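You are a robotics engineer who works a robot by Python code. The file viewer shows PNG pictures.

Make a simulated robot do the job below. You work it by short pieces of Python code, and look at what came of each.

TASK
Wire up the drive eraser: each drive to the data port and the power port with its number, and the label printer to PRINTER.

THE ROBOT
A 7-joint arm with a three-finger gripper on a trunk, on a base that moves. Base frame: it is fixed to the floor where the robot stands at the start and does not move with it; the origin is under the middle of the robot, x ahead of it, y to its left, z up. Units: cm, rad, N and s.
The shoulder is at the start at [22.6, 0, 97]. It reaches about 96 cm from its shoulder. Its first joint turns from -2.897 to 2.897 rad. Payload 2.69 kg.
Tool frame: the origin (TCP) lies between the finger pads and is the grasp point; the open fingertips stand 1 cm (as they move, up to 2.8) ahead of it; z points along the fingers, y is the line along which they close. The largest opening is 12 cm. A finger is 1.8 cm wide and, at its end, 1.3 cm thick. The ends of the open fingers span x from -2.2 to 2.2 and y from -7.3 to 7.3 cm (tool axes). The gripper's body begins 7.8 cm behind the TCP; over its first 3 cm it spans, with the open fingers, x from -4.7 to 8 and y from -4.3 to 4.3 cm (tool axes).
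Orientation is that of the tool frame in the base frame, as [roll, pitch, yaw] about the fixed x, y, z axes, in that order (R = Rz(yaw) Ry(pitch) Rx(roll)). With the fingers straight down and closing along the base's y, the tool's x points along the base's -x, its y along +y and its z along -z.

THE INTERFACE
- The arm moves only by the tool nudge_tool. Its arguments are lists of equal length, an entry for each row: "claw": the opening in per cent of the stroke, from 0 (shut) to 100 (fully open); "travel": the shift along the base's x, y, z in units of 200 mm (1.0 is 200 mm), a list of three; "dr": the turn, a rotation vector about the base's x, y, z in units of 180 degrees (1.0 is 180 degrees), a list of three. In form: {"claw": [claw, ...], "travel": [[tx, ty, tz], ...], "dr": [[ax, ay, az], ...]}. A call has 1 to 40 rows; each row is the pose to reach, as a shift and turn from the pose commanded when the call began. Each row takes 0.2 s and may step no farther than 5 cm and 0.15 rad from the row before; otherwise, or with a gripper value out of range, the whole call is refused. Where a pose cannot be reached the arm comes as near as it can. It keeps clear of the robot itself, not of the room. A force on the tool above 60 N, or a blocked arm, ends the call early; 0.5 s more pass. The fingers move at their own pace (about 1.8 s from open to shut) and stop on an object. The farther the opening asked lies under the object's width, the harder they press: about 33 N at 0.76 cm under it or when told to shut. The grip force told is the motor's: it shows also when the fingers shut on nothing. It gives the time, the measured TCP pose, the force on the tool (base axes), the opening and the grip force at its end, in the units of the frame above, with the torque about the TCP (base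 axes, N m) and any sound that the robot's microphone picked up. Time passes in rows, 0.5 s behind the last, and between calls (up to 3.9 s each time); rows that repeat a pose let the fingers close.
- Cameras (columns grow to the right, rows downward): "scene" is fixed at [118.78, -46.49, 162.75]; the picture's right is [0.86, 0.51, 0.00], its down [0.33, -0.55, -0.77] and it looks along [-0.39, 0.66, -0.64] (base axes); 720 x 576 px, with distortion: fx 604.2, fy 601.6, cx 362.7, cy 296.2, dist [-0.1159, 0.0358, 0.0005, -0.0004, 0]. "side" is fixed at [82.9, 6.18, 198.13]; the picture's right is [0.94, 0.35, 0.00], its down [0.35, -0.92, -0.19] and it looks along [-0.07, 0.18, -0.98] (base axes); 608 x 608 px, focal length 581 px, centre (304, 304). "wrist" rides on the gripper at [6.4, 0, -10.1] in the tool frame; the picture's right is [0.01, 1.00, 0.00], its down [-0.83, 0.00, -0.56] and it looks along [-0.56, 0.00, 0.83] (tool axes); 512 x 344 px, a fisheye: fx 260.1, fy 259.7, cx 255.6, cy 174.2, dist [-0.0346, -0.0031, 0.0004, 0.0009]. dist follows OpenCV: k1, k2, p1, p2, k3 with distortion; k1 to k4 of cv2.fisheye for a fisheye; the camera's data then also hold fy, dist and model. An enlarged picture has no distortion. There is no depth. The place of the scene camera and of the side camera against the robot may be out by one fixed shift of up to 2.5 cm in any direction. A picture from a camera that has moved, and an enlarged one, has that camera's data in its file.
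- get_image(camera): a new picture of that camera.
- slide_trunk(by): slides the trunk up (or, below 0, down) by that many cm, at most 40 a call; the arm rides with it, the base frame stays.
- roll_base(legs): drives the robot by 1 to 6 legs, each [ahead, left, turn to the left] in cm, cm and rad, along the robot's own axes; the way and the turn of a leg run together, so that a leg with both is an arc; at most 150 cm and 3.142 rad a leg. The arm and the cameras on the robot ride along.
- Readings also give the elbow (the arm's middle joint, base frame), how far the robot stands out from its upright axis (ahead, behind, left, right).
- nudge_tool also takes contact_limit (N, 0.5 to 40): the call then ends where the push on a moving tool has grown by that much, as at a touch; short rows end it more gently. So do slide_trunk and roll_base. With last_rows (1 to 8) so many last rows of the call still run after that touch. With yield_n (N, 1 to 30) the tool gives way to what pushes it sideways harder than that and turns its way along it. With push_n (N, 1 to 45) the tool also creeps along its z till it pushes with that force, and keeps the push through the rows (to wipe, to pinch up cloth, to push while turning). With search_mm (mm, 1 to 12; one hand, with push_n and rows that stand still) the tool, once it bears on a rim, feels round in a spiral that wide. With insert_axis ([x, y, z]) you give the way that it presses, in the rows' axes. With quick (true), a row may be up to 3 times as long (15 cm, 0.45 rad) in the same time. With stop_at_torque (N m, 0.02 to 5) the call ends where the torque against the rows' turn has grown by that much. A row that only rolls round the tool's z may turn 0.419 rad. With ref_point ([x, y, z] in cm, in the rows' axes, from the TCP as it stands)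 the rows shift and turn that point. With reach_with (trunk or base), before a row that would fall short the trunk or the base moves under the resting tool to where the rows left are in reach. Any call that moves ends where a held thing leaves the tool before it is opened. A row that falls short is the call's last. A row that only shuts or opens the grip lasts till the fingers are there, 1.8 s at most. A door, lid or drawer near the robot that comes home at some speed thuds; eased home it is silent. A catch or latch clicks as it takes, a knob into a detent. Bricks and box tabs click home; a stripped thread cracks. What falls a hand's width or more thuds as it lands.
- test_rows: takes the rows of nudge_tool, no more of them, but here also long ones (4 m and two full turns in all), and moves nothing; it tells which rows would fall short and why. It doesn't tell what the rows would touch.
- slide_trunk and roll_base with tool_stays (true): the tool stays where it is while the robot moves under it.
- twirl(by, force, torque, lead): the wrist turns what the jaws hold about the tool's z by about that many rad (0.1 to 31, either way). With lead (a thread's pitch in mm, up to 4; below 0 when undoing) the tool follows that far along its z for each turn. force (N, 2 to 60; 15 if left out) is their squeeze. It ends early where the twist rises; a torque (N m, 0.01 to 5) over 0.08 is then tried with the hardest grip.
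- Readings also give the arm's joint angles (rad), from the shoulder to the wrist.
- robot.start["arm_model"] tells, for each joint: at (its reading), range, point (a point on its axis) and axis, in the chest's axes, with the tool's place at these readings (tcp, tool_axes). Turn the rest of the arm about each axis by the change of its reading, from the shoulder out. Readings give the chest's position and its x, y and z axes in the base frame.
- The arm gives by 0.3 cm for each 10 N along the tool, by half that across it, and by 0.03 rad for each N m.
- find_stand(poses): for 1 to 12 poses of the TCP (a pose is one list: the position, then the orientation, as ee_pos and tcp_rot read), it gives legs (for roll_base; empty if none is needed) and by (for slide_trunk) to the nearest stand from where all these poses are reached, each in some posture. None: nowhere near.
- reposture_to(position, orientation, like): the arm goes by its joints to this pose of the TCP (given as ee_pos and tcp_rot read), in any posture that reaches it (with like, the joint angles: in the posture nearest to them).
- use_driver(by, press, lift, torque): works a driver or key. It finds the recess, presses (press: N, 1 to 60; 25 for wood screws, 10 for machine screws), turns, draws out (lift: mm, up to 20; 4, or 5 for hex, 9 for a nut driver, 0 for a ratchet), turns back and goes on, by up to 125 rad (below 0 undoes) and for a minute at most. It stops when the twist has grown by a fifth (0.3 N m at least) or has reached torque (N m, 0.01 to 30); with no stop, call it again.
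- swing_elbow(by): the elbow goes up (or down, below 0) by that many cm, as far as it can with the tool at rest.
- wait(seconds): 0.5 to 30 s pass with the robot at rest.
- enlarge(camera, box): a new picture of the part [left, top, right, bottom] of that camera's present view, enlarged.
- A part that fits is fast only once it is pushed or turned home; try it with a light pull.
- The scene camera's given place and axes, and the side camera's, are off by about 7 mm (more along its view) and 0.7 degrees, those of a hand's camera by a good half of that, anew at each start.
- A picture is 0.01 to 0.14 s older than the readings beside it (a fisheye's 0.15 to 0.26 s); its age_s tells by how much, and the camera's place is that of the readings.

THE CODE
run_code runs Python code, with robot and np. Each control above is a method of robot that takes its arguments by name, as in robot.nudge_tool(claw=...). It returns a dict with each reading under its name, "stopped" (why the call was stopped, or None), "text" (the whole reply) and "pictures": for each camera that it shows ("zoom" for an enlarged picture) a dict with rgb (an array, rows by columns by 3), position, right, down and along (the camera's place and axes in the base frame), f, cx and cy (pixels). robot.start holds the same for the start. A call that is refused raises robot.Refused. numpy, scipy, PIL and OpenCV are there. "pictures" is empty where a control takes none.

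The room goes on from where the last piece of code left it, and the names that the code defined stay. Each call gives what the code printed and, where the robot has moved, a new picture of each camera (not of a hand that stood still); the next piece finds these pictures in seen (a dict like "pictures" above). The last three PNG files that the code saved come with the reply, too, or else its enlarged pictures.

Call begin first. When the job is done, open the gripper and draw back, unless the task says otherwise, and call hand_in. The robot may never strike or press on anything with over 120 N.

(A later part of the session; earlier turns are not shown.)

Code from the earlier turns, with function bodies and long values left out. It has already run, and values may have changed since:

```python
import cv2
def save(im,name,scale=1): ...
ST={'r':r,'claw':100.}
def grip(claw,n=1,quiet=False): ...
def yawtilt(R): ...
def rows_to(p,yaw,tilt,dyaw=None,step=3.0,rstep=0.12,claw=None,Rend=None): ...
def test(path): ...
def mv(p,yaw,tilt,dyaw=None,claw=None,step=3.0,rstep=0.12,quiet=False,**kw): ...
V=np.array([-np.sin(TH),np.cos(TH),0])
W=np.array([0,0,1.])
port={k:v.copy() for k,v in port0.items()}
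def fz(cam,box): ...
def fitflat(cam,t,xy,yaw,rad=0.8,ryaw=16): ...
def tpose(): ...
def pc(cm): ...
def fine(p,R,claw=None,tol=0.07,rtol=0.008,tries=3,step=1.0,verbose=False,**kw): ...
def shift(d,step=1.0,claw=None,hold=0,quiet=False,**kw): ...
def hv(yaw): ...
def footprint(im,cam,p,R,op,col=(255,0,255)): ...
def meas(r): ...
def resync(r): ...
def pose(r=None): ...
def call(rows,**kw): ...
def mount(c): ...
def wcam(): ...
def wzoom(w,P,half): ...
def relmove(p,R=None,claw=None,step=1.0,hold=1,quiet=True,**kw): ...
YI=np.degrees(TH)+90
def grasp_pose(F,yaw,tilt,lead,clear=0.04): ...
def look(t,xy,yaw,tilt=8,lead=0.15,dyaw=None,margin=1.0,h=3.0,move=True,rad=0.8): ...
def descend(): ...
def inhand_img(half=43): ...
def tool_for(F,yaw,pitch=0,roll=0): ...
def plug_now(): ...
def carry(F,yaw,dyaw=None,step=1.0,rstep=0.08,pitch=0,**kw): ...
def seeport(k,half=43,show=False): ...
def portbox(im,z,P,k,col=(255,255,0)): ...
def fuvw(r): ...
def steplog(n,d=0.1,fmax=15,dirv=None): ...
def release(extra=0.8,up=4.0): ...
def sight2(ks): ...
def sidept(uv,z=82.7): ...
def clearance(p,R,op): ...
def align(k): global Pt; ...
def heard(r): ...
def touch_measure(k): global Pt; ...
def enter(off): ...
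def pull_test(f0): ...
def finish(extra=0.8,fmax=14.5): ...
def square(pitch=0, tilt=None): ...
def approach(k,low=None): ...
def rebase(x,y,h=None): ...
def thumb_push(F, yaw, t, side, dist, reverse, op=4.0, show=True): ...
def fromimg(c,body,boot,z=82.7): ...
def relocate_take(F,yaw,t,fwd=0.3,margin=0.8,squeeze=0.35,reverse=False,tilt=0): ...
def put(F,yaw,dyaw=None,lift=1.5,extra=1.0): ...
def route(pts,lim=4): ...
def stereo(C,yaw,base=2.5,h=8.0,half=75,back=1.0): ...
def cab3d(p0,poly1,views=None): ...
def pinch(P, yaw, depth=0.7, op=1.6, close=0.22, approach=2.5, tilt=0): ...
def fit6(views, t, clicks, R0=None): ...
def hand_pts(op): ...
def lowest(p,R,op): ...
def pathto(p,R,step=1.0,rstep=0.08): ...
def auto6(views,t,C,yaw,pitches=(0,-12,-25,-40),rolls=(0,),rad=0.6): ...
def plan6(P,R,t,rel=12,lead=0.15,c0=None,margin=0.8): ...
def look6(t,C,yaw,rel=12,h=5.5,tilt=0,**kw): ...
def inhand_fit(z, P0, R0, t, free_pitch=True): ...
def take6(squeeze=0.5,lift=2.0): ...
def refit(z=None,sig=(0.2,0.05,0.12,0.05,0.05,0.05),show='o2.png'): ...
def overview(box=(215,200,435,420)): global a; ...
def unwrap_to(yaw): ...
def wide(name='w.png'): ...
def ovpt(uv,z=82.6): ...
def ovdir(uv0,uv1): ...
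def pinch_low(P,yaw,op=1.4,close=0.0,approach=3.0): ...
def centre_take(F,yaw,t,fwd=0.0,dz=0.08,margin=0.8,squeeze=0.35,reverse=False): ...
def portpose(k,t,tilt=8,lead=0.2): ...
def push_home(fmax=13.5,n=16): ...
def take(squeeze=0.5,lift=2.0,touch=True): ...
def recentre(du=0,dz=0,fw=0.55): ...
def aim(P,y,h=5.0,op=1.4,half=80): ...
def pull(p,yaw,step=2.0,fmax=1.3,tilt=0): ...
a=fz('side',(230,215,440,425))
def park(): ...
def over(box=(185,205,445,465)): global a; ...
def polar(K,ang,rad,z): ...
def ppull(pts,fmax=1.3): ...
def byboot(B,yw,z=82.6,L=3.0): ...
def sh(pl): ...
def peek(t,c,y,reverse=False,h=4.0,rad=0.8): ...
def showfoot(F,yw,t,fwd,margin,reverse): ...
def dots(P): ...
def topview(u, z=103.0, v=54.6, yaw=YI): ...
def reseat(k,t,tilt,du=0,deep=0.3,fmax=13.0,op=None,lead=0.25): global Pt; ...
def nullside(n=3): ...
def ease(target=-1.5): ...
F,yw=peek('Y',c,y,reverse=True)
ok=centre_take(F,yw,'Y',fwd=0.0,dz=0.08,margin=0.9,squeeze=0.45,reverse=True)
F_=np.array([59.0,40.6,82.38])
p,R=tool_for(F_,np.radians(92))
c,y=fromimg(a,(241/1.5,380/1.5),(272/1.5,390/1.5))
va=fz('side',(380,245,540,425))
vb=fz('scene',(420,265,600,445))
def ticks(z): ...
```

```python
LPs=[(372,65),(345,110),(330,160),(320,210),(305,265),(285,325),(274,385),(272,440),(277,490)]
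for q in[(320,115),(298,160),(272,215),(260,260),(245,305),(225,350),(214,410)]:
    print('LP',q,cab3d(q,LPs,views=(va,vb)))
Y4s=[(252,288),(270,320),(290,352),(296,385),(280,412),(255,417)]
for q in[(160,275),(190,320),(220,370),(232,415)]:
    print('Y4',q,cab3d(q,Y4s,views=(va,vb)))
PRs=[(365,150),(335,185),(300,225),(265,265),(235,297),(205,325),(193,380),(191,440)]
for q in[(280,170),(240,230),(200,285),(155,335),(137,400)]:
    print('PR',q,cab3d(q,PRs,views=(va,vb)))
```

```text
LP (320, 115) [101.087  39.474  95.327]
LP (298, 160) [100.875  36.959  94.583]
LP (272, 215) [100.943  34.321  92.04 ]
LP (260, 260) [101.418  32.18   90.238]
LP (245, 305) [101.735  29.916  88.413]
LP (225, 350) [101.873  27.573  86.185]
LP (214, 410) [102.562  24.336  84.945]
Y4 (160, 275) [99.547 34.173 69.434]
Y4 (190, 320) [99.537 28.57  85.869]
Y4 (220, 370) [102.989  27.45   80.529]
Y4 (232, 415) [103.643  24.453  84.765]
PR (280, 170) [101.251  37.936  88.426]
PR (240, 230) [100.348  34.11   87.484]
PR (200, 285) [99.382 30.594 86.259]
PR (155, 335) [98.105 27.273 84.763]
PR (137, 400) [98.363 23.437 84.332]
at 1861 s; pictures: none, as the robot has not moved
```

```python
ok=take(touch=True,lift=2.0);print(ok);square(0)
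```

```text
second look [-0.034  0.035  0.   ] -0.1 0.78
t 1865.5 p [67.17 22.34 85.17] yaw -178.1 tilt 4.2 F [-0.9, -0.4, 0.0] M [0.06, 0.0, 0.01] w 2.05 0.0 q [ 0.2   1.85 -1.58  2.15 -1.31  1.34  2.76] 
touch-down 3 dz -0.13 [-0.5, 0.1, 3.4]
t 1871.2 p [67.17 22.29 84.92] yaw -178.1 tilt 4.0 F [0.49, -1.19, 2.76] M [-0.05, -0.03, 0.03] w 1.41 19.5 q [ 0.2   1.85 -1.59  2.15 -1.32  1.34  2.76] 
in hand [-2.398 -0.057  2.789] yaw off -0.8 score 0.75
t 1872.5 p [67.14 22.18 87.  ] yaw -178.1 tilt 4.1 F [-0.1, -1.0, -0.3] M [0.04, 0.0, 0.0] w 1.41 18.8 q [ 0.2   1.87 -1.54  2.14 -1.27  1.37  2.75] 
True
at 1873 s; pictures: scene, wrist, side, o.png
```

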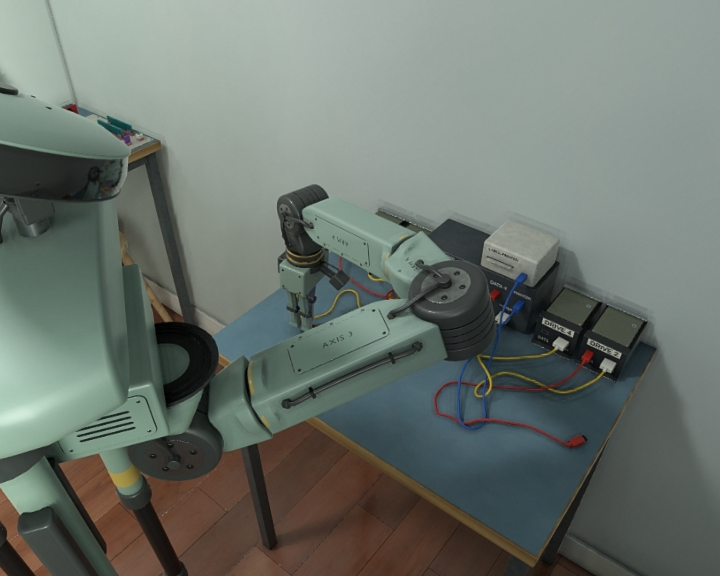

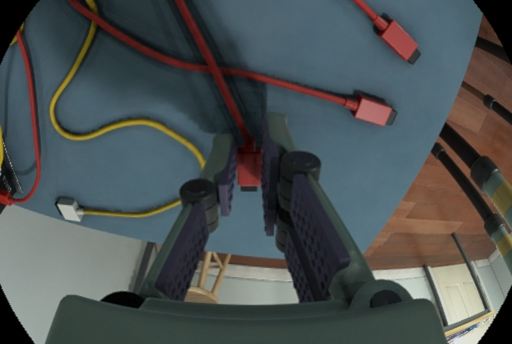

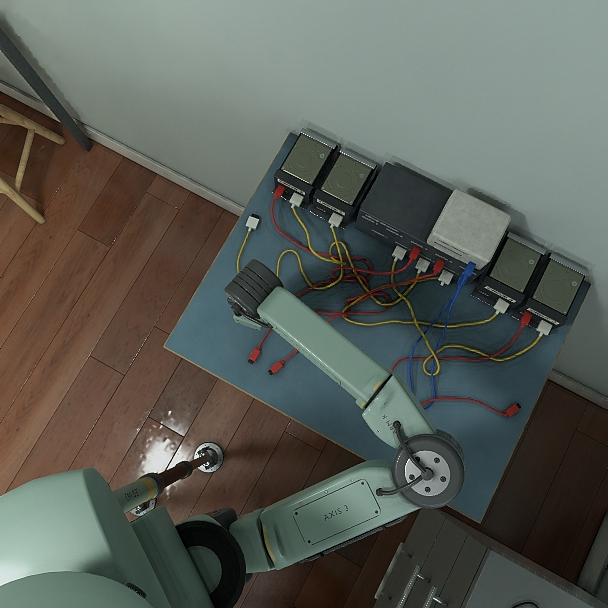

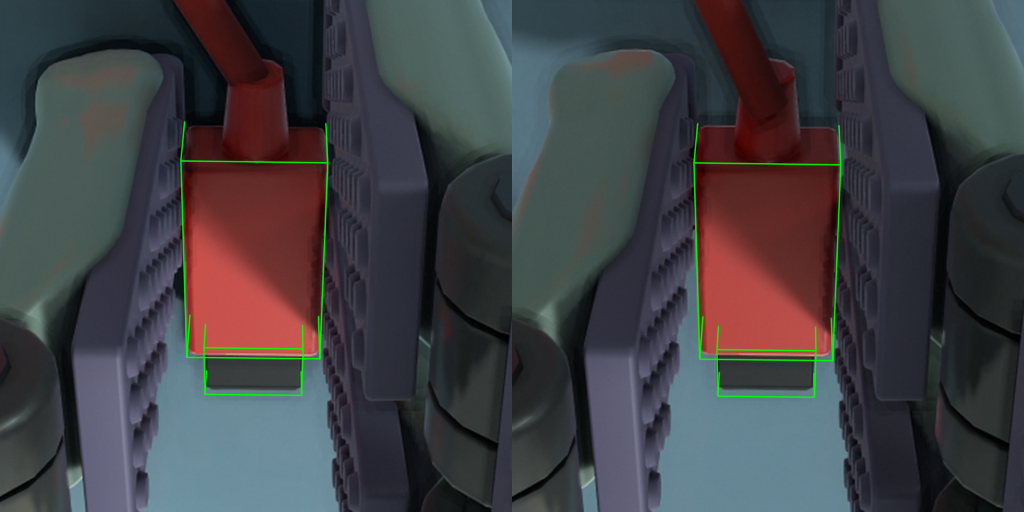

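```python
ok=ppull([([66,24.5,89],-172),([70,27,96],-150),([77,27.5,101],-115),([85,26,103],-75)],fmax=1.0);print(ok)
b=fz('scene',(330,230,510,390));save(b['rgb'],'b.png',1.2)
save(wzoom(wcam(),np.array([86,30,85]),110)['rgb'],'o.png',1.3)
```

```text
[66.1 24.5 88.9] [ 0.12 -0.28  0.01]
   [69.9 27.2 96. ] [-0.13  0.12 -0.02]
   [ 77.   27.3 101. ] [ 0.18 -0.07  0.05]
   [ 85.1  26.1 103.1] [ 0.14  0.19 -0.09]
True
at 1891 s; pictures: scene, wrist, side, b.png, o.png
```

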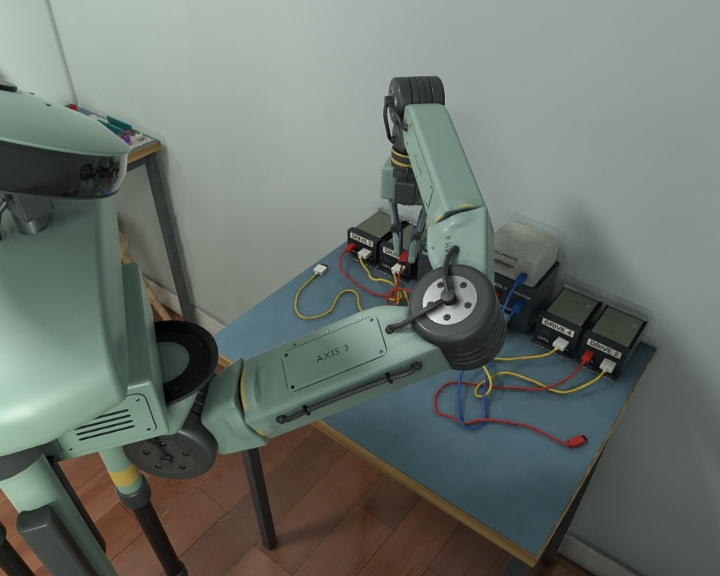

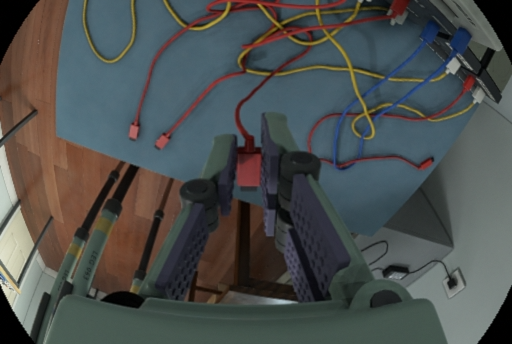

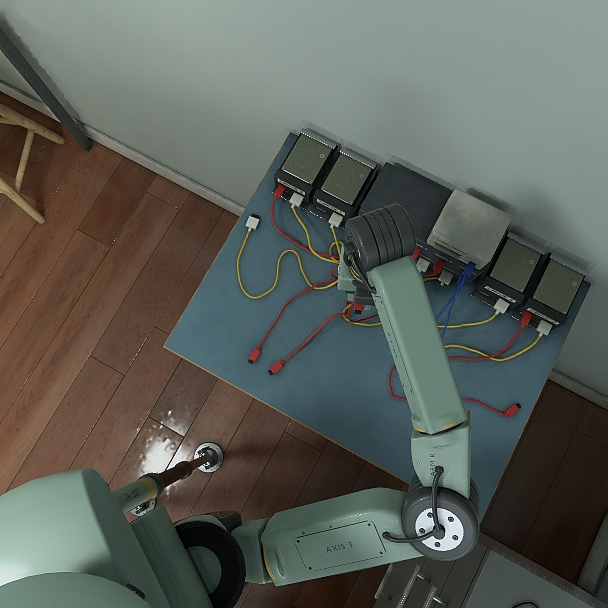

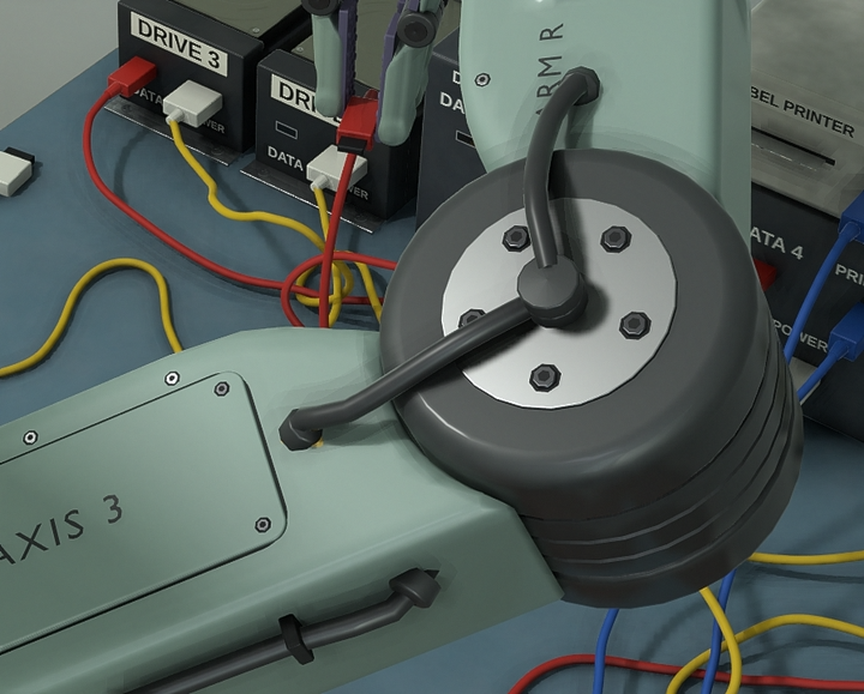

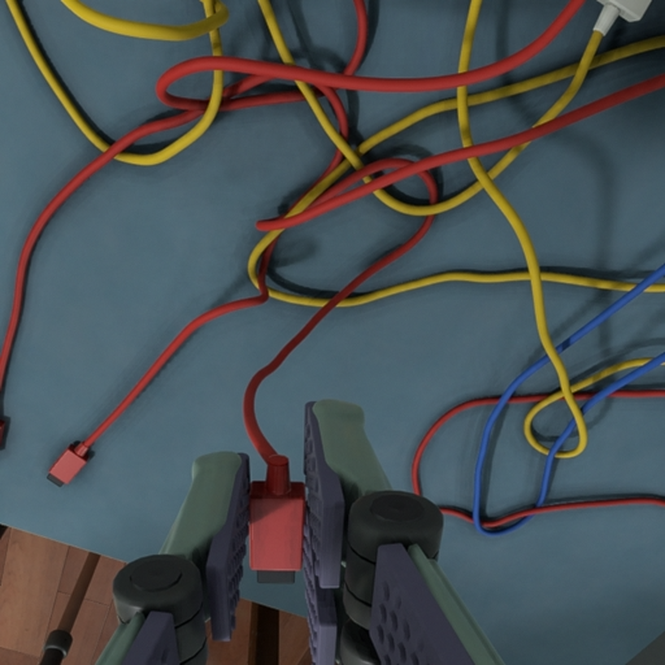

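```python
ok=ppull([([93,24,102],-40),([101,23,98],-5),([107,24.5,94],30),([109,29,91],60),([108.3,34,88.5],78)],fmax=1.0);print(ok,np.round(ST['r']['joint angles'],2))
save(wzoom(wcam(),np.array([100,30,86]),130)['rgb'],'o.png',1.4)
```

```text
[ 92.9  23.9 102. ] [-0.19  0.16 -0.18]
   [101.   23.   98.1] [-0.13 -0.21  0.16]
   [106.9  24.4  94.1] [-0.09 -0.04 -0.13]
   [109.1  29.   90.9] [0.   0.08 0.09]
   [108.2  34.1  88.5] [-0.18  0.04  0.09]
True [ 0.64  1.68 -1.41  1.52 -1.5   1.66 -2.74]
at 1912 s; pictures: scene, wrist, side, o.png
```

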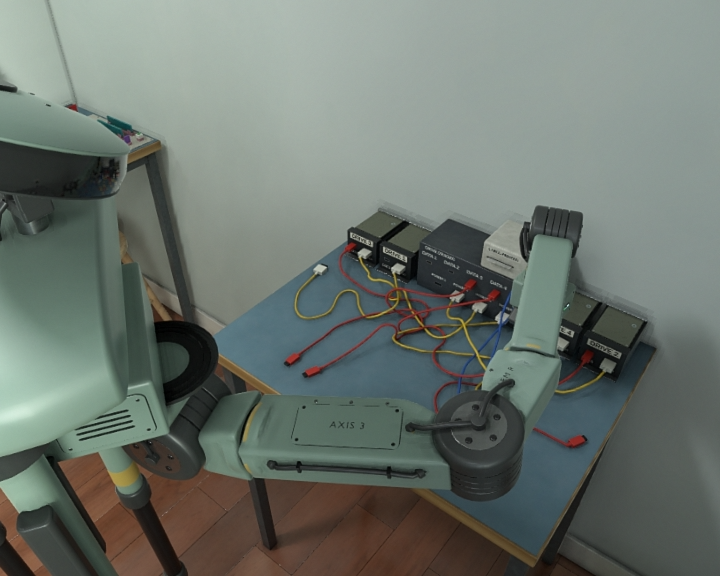

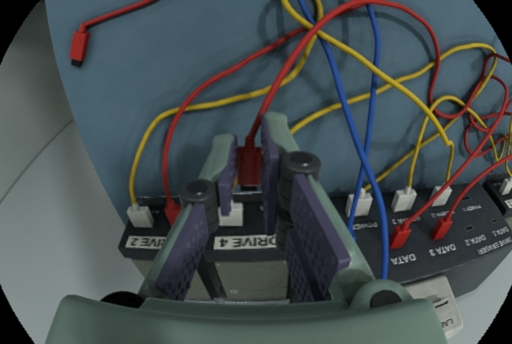

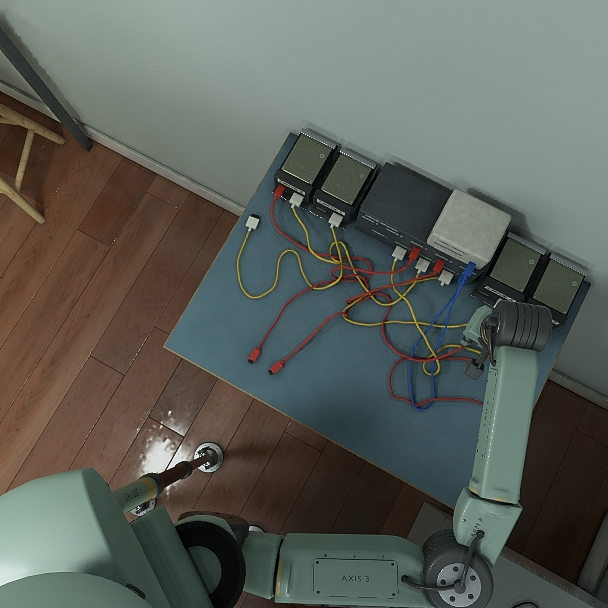

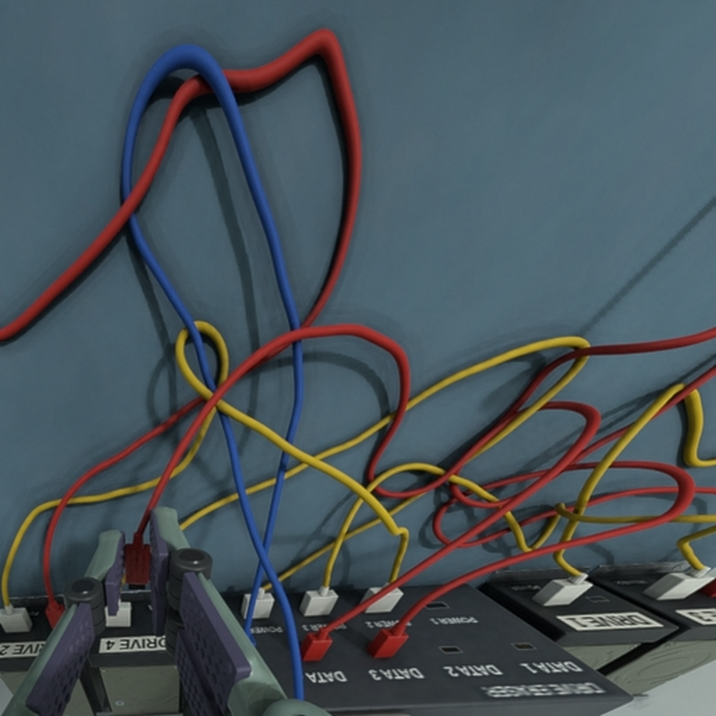

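```python
k='d4D'
p,R=tool_for(port[k]+V*0.6,np.radians(YI));y_,t_=yawtilt(R)
print(test(rows_to(p,y_,t_))['text']);clearance(p,R,1.4)
p,R=tool_for(port[k]+V*0.6,np.radians(YI+4));y_,t_=yawtilt(R)
print(test(rows_to(p,y_,t_))['text'])
print(ST['r']['robot x, y, heading'])
```

```text
every row is in reach
   palm nearest panel [105.315  57.073  95.673] gap -0.37
   block nearest panel [103.115  58.799  96.796] gap -2.10
   knuckle nearest panel [98.115 56.873 90.647] gap -0.17
   cam nearest panel [102.915  49.192  95.122] gap 7.51
   tip nearest panel [98.915 57.128 84.85 ] gap -0.43
every row is in reach
[61.94, -34.45, 0.871]
at 1912 s; pictures: scene, wrist, side
```

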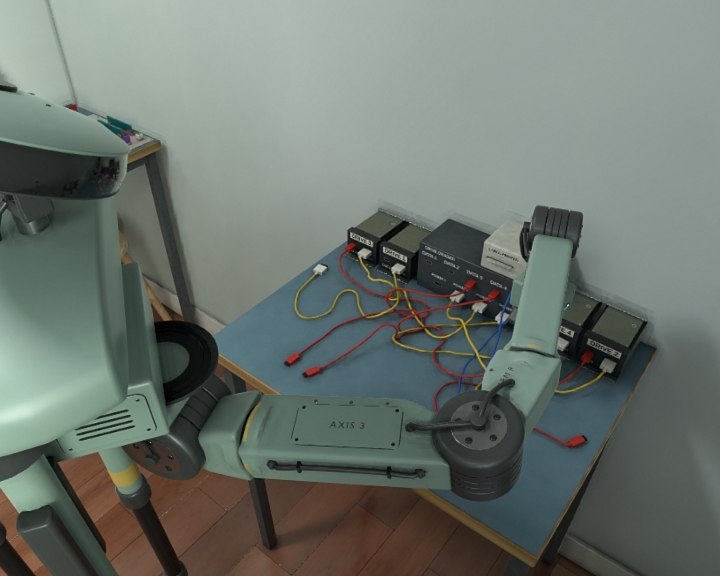

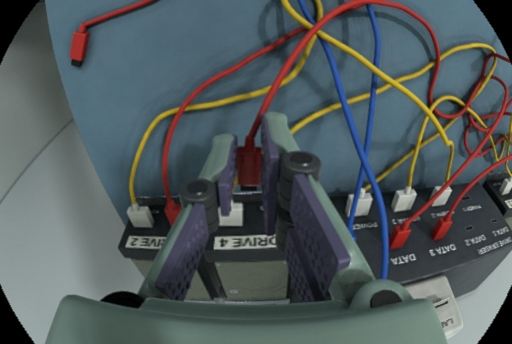

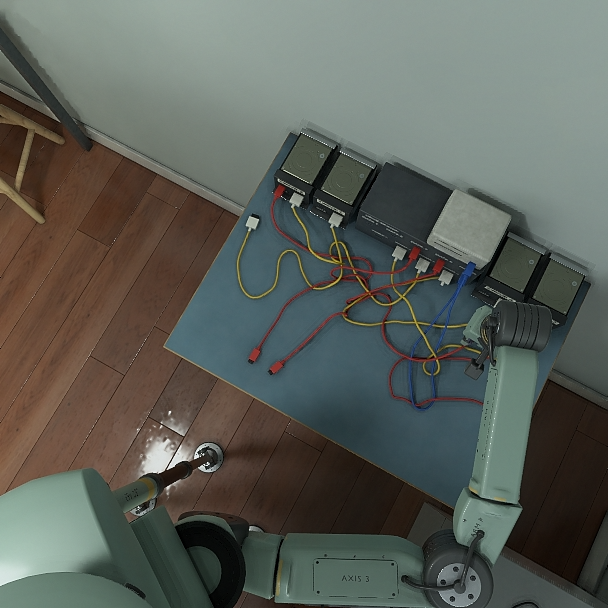

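```python
ok=ppull([(port[k]-V*4.5+W*2.0,YI),(port[k]-V*2.8+W*0.8,YI),(port[k]-V*2.6,YI)],fmax=1.2)
if ok:print(approach(k))
```

```text
[107.3  37.7  86.9] [-0.16 -0.09  0.09]
   [107.6  39.1  85.7] [-0.17  0.01  0.27]
   [107.6  39.5  84.9] [-0.01 -0.1  -0.27]
port d4D seen at [100.869  56.725  85.025] diff [-0.103 -0.     0.15 ] score 0.93 (1.04, 1)
t 1923.1 p [107.23  38.98  86.85] yaw 82.0 tilt 4.1 F [-0.8, -0.4, 0.4] M [-0.04, 0.01, 0.02] w 1.44 19.3 q [ 0.43  1.64 -1.48  1.23 -1.55  1.6  -2.9 ] STOP: stopped in row 9: the force on the tool changed by as much as was asked; the commanded pose now lies on the row's line, as far along as the tool got
touch: tip [100.877  56.839  84.349] port-tip [0.095 0.    0.517] port-stored [-0.001  0.114 -0.009] score 0.90 F [-0.031 -0.782 -0.38 ]
t 1927.0 p [107.29  39.16  87.49] yaw 82.0 tilt 4.1 F [0.9, -1.0, -0.7] M [0.0, 0.02, -0.02] w 1.44 19.5 q [ 0.43  1.65 -1.48  1.22 -1.54  1.61 -2.9 ] STOP: stopped in row 5: the force on the tool changed by as much as was asked; the commanded pose now lies on the row's line, as far along as the tool got
gap [-0.076 -0.526  0.008] F [ 0.682 -0.681  0.08 ]
True
at 1928 s; pictures: scene, wrist, side, o.png
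```

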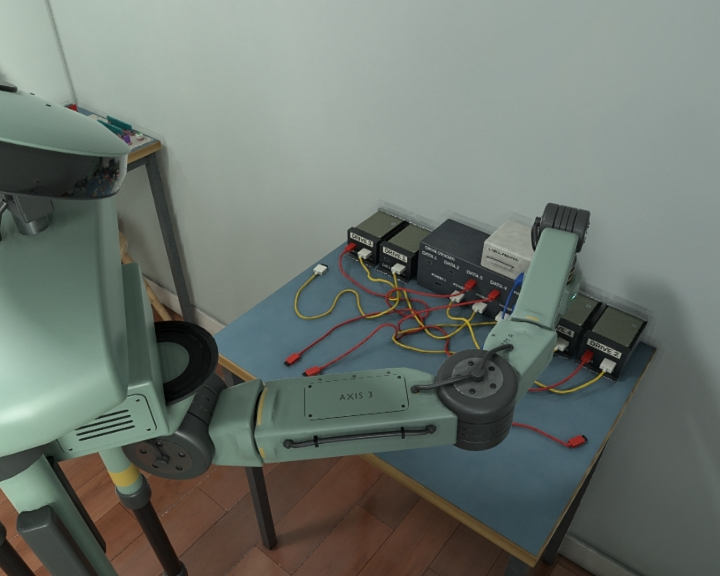

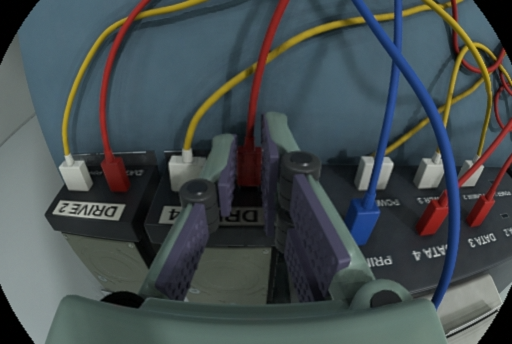

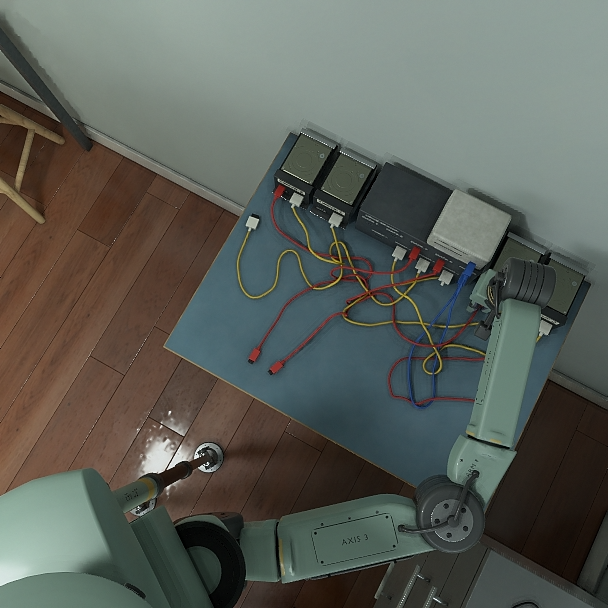

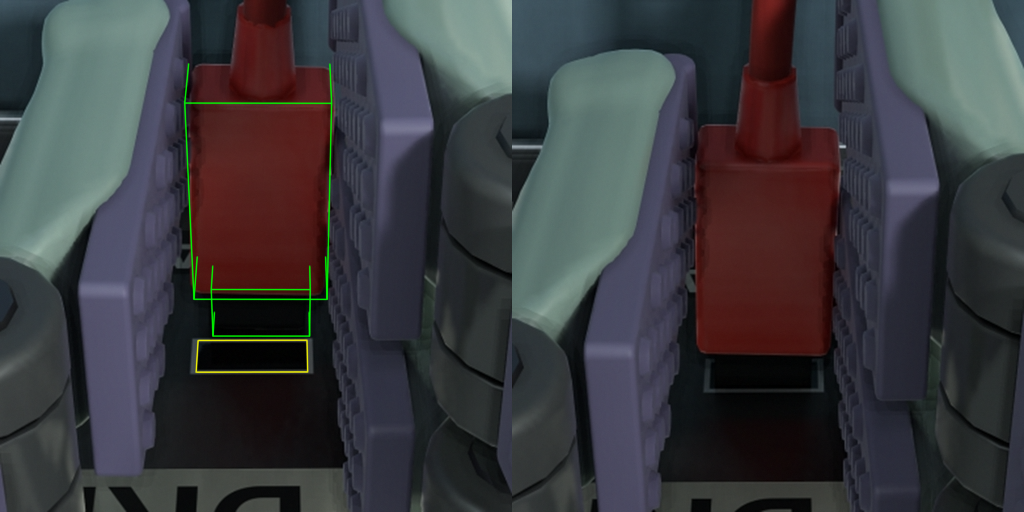

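```python
print(finish(extra=0.5,fmax=14))
```

```text
0 gap [-0.167 -0.441  0.01 ] F [-0.465 -4.004  0.1  ] 1.44 19.3 []
  1 gap [-0.141 -0.491 -0.013] F [-0.663 -7.032  1.85 ] 1.44 19.1 []
  2 gap [-0.116 -0.375  0.099] F [-1.672 -9.326  1.92 ] 1.44 18.8 []
  3 gap [ 0.098 -0.254  0.139] F [ -0.716 -12.665   2.09 ] 1.44 19.3 []
  4 gap [-0.107 -0.076 -0.035] F [-0.07  -9.301  1.62 ] 1.44 19.2 ['heard: snap']
  5 gap [-0.166  0.194 -0.031] F [ 0.849 -9.585  1.92 ] 1.44 18.9 []
  6 gap [-0.153  0.208 -0.039] F [ -0.732 -15.121   2.64 ] 1.4 18.9 []
pull [1.633 2.24  2.22 ] gap [-0.153  0.208 -0.037] []
t 1938.2 p [107.38  38.68  91.56] yaw 81.9 tilt 4.2 F [0.3, 0.0, 0.6] M [0.01, -0.03, -0.03] w 1.91 0.2 q [ 0.42  1.7  -1.45  1.21 -1.51  1.66 -2.91] 
True
at 1938 s; pictures: scene, wrist, side, o.png
```

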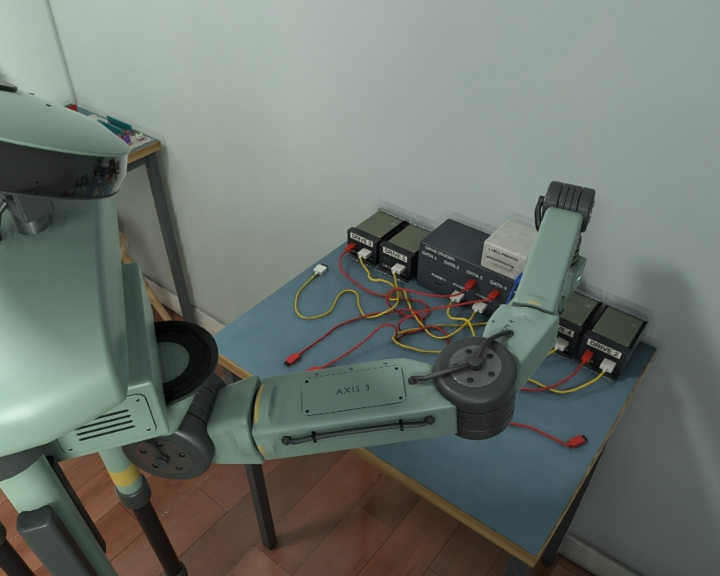

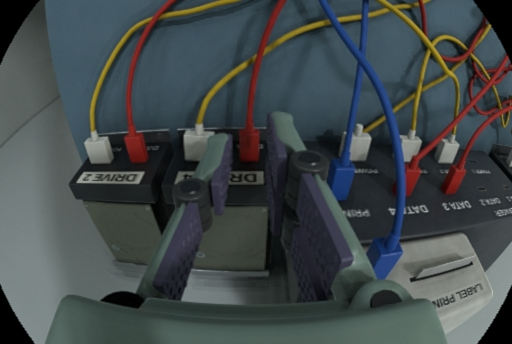

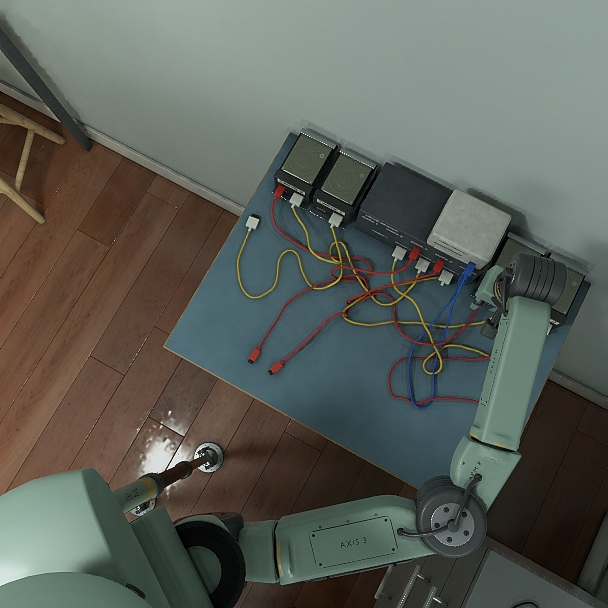

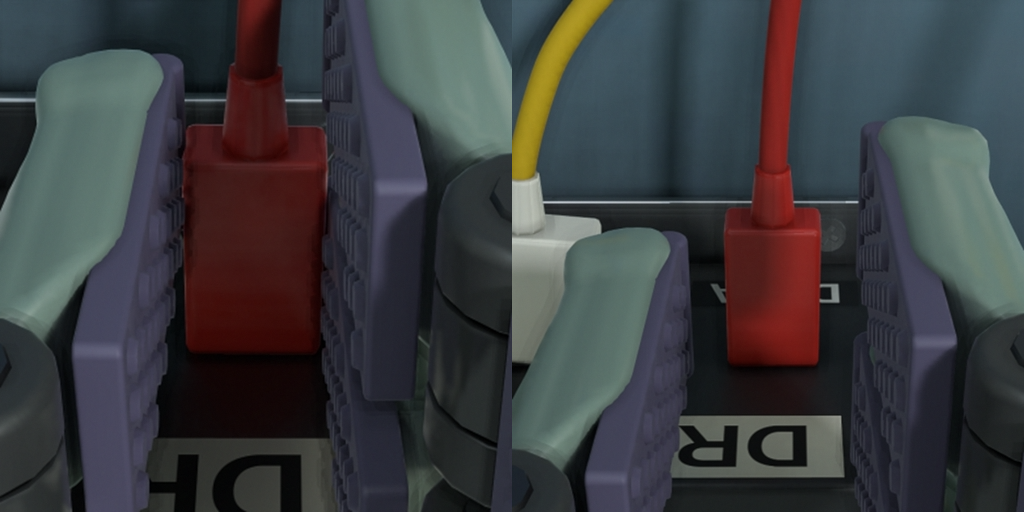

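```python
shift(-V*2+W*8,quiet=True);mv([110,28,101],60,0,quiet=True);over()
b=fz('side',(300,215,420,335));save(b['rgb'],'b.png',1.4)
```

```text
at 1944 s; pictures: scene, wrist, side, ov.png, b.png
```

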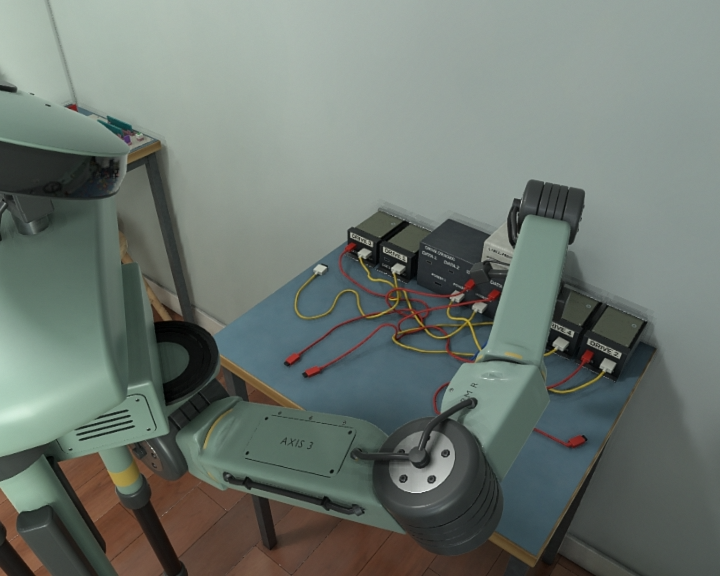

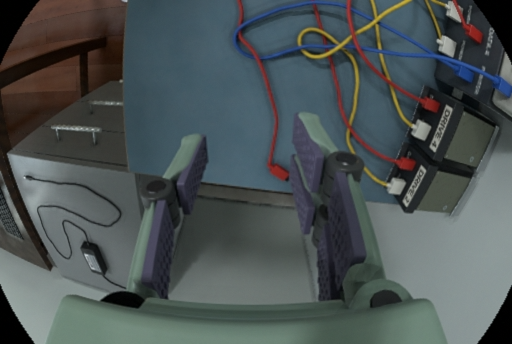

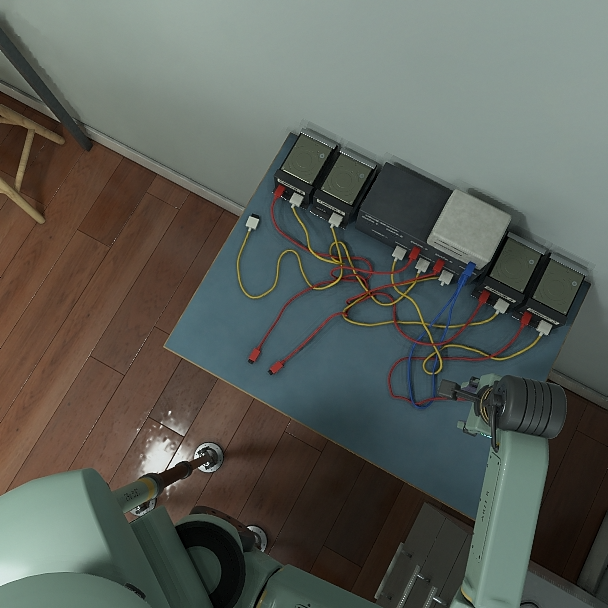

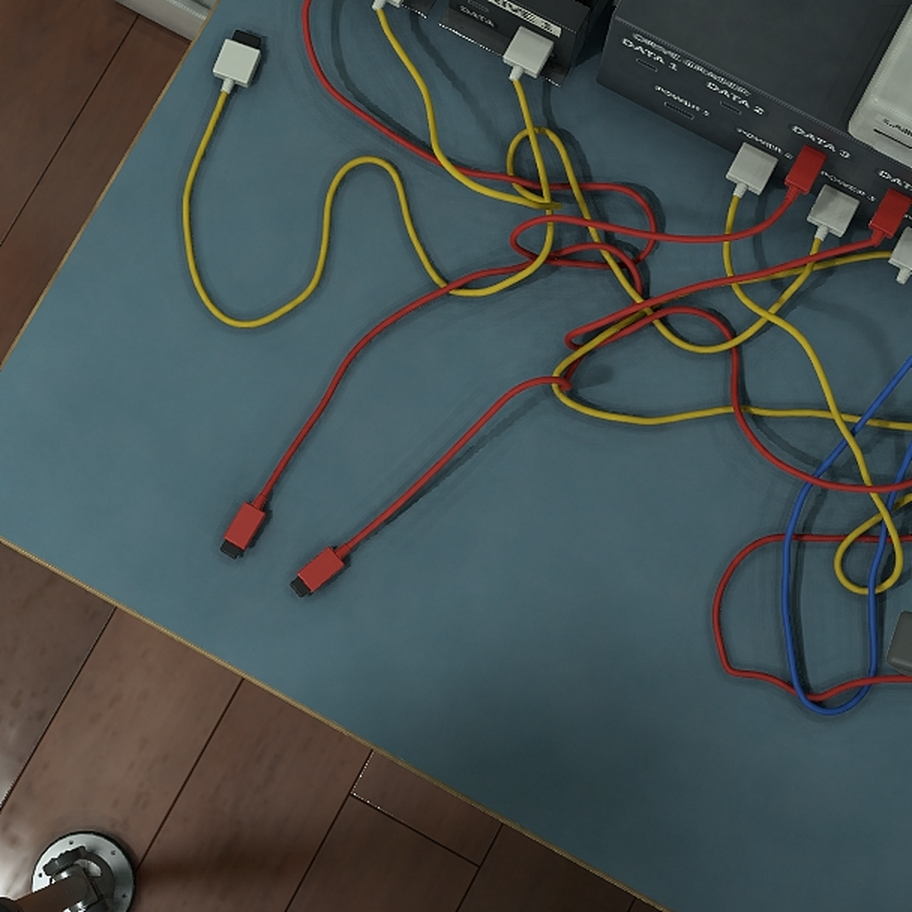

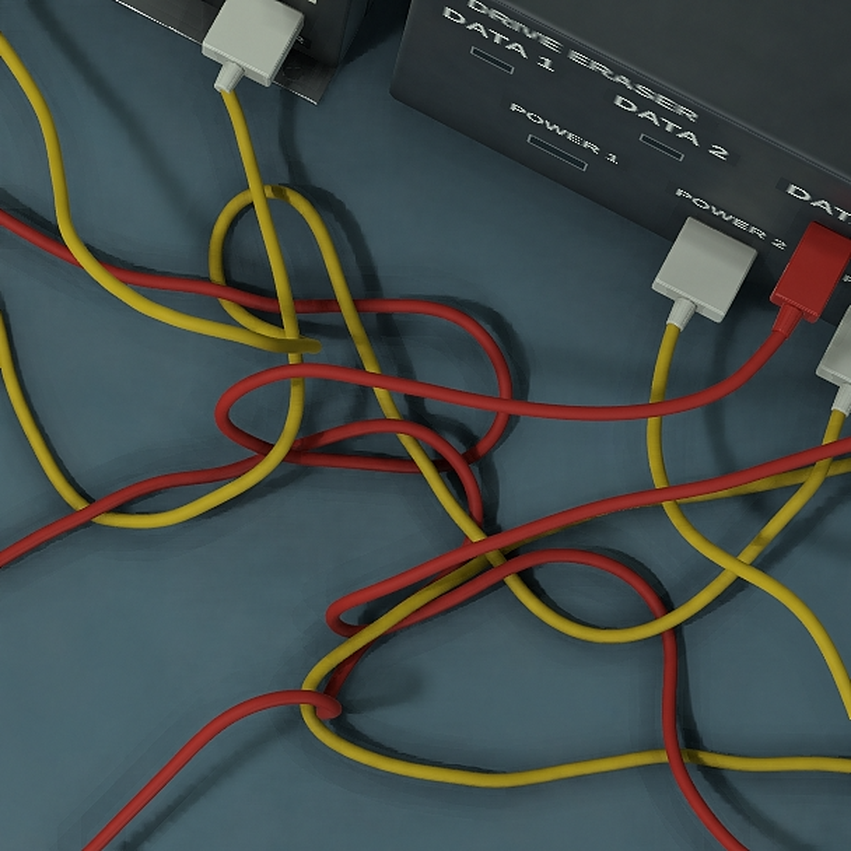

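```python
c,y=fromimg(a,(237/1.5,62/1.5),(225/1.5,90/1.5));print(c,y)
mv([75,25,101],40,0,quiet=True)
mv([c[0],c[1]-3,95],y,3,dyaw=unwrap_to(y),claw=pc(5),quiet=True)
look('Y',c,y,tilt=4,lead=0.15,margin=0.8)
```

```text
[59.103 39.755 82.7  ] 89.08242959325236
plug [58.903 41.069 82.38 ] yaw 89.9 score 0.83 q [-0.24  1.74 -1.55  1.53 -1.48  1.56 -2.05]
at 1951 s; pictures: scene, wrist, side, o.png
```

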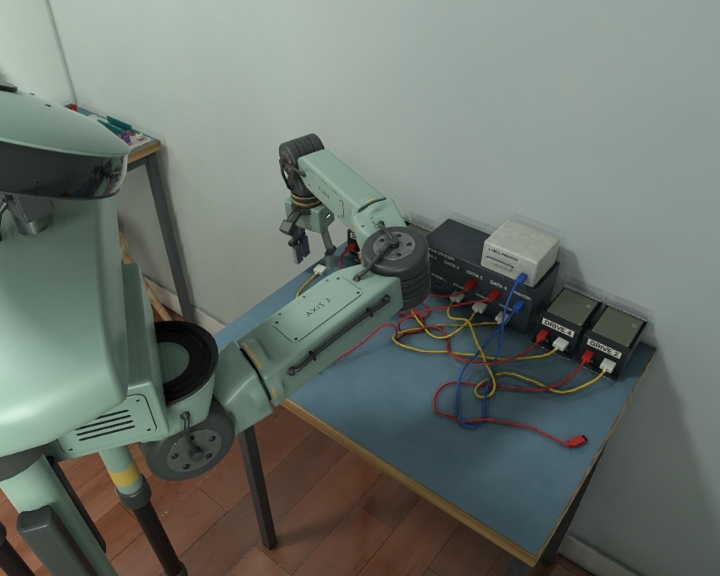

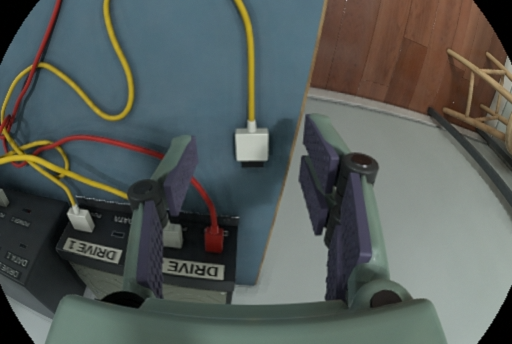

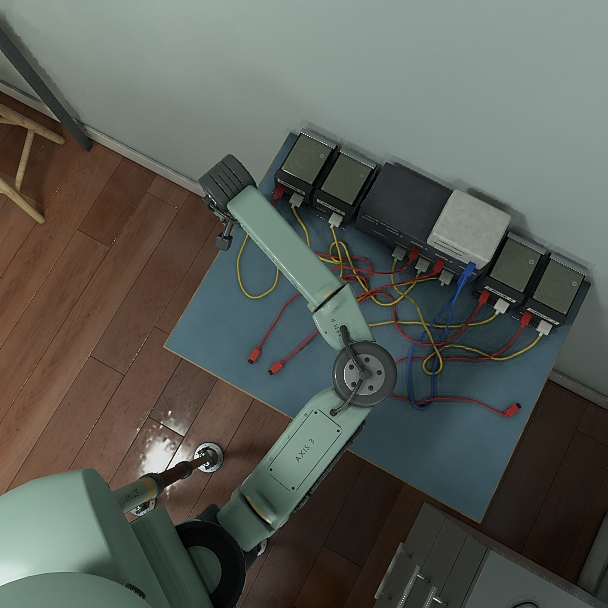

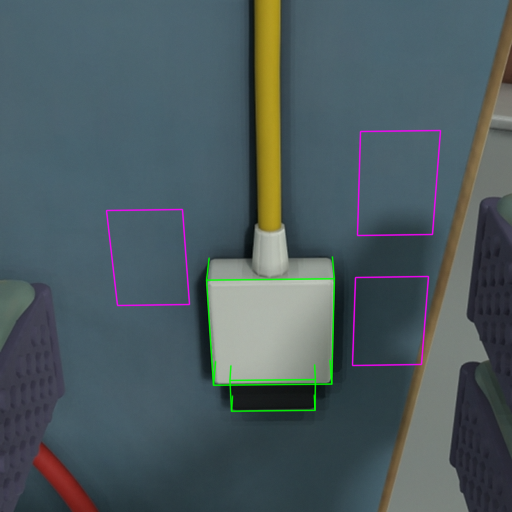

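```python
ok=take(touch=True,lift=2.0);print(ok);square(0)
```

```text
second look [-0.005 -0.06   0.   ] -0.2 0.84
t 1954.7 p [58.93 38.61 85.36] yaw 89.5 tilt 4.1 F [0.8, -0.2, -0.3] M [-0.02, 0.02, 0.04] w 3.01 0.0 q [-0.25  1.7  -1.58  1.52 -1.5   1.53 -2.06] 
touch-down 5 dz -0.12 [-0.1, 0.6, 2.5]
t 1962.1 p [58.81 38.47 84.96] yaw 89.6 tilt 4.0 F [-0.71, 0.34, 2.5] M [0.01, 0.04, -0.03] w 2.23 18.8 q [-0.25  1.7  -1.58  1.52 -1.51  1.53 -2.06] 
in hand [-2.353 -0.066  2.697] yaw off -0.3 score 0.56
t 1963.5 p [59.03 38.63 86.73] yaw 89.6 tilt 4.0 F [0.2, -0.2, 0.4] M [-0.01, 0.03, -0.03] w 2.23 19.2 q [-0.25  1.72 -1.56  1.51 -1.48  1.55 -2.07] 
True
at 1964 s; pictures: scene, wrist, side, o.png
```

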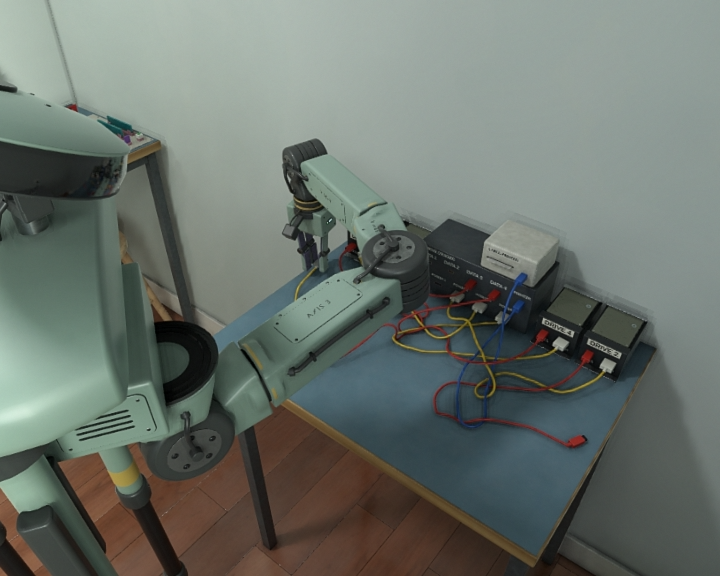

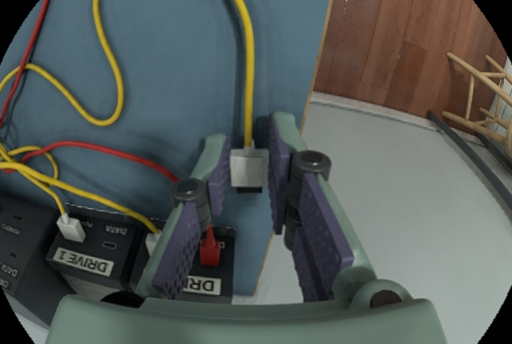

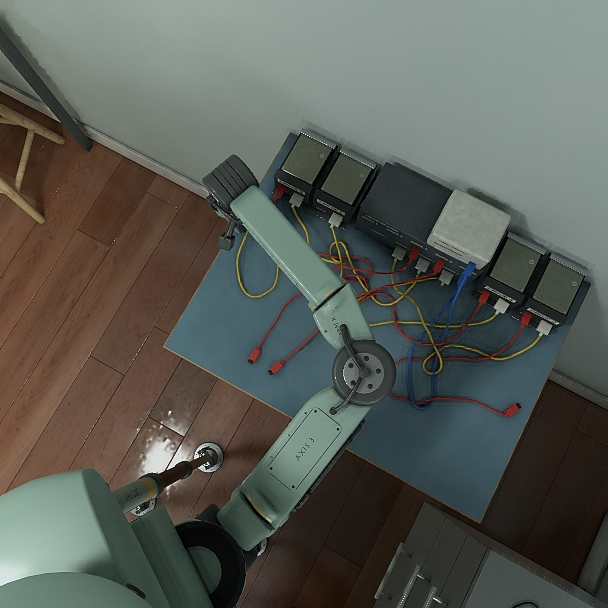

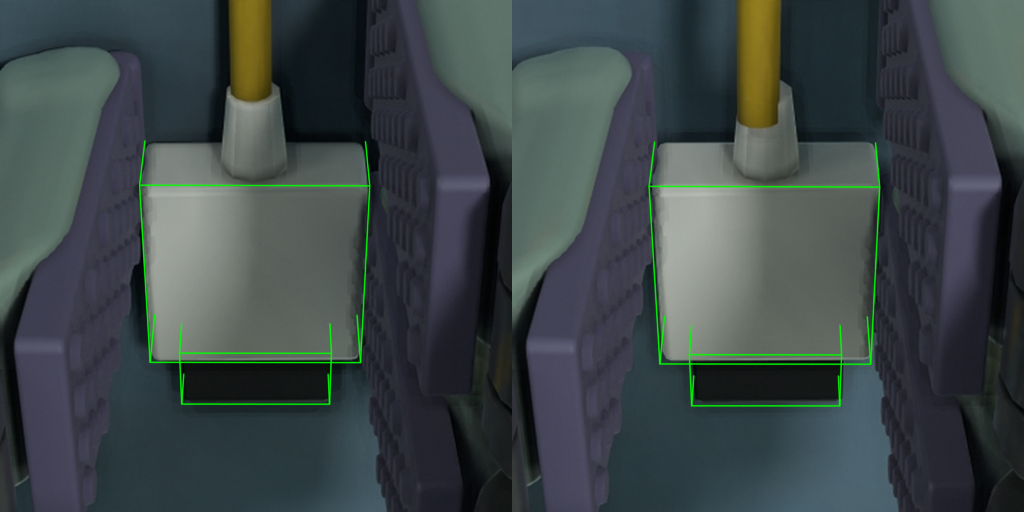

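```python
k='P1'
ok=ppull([([61,41,90],85),([68,42,92],70),([76,42.5,92],65),([82,42.3,90.5],72),(port[k]-V*2.8+W*3.5,YI)],fmax=1.0);print(ok)
save(wzoom(wcam(),np.array([77,38,84]),140)['rgb'],'o.png',1.4)
```

```text
[61. 41. 90.] [0.1  0.12 0.08]
   [67.9 41.9 92. ] [-0.1   0.   -0.17]
   [76.1 42.5 92.1] [ 0.06  0.33 -0.21]
   [82.  42.2 90.4] [-0.15  0.3  -0.26]
   [83.8 42.5 88.3] [0.19 0.14 0.11]
True
at 1984 s; pictures: scene, wrist, side, o.png
```

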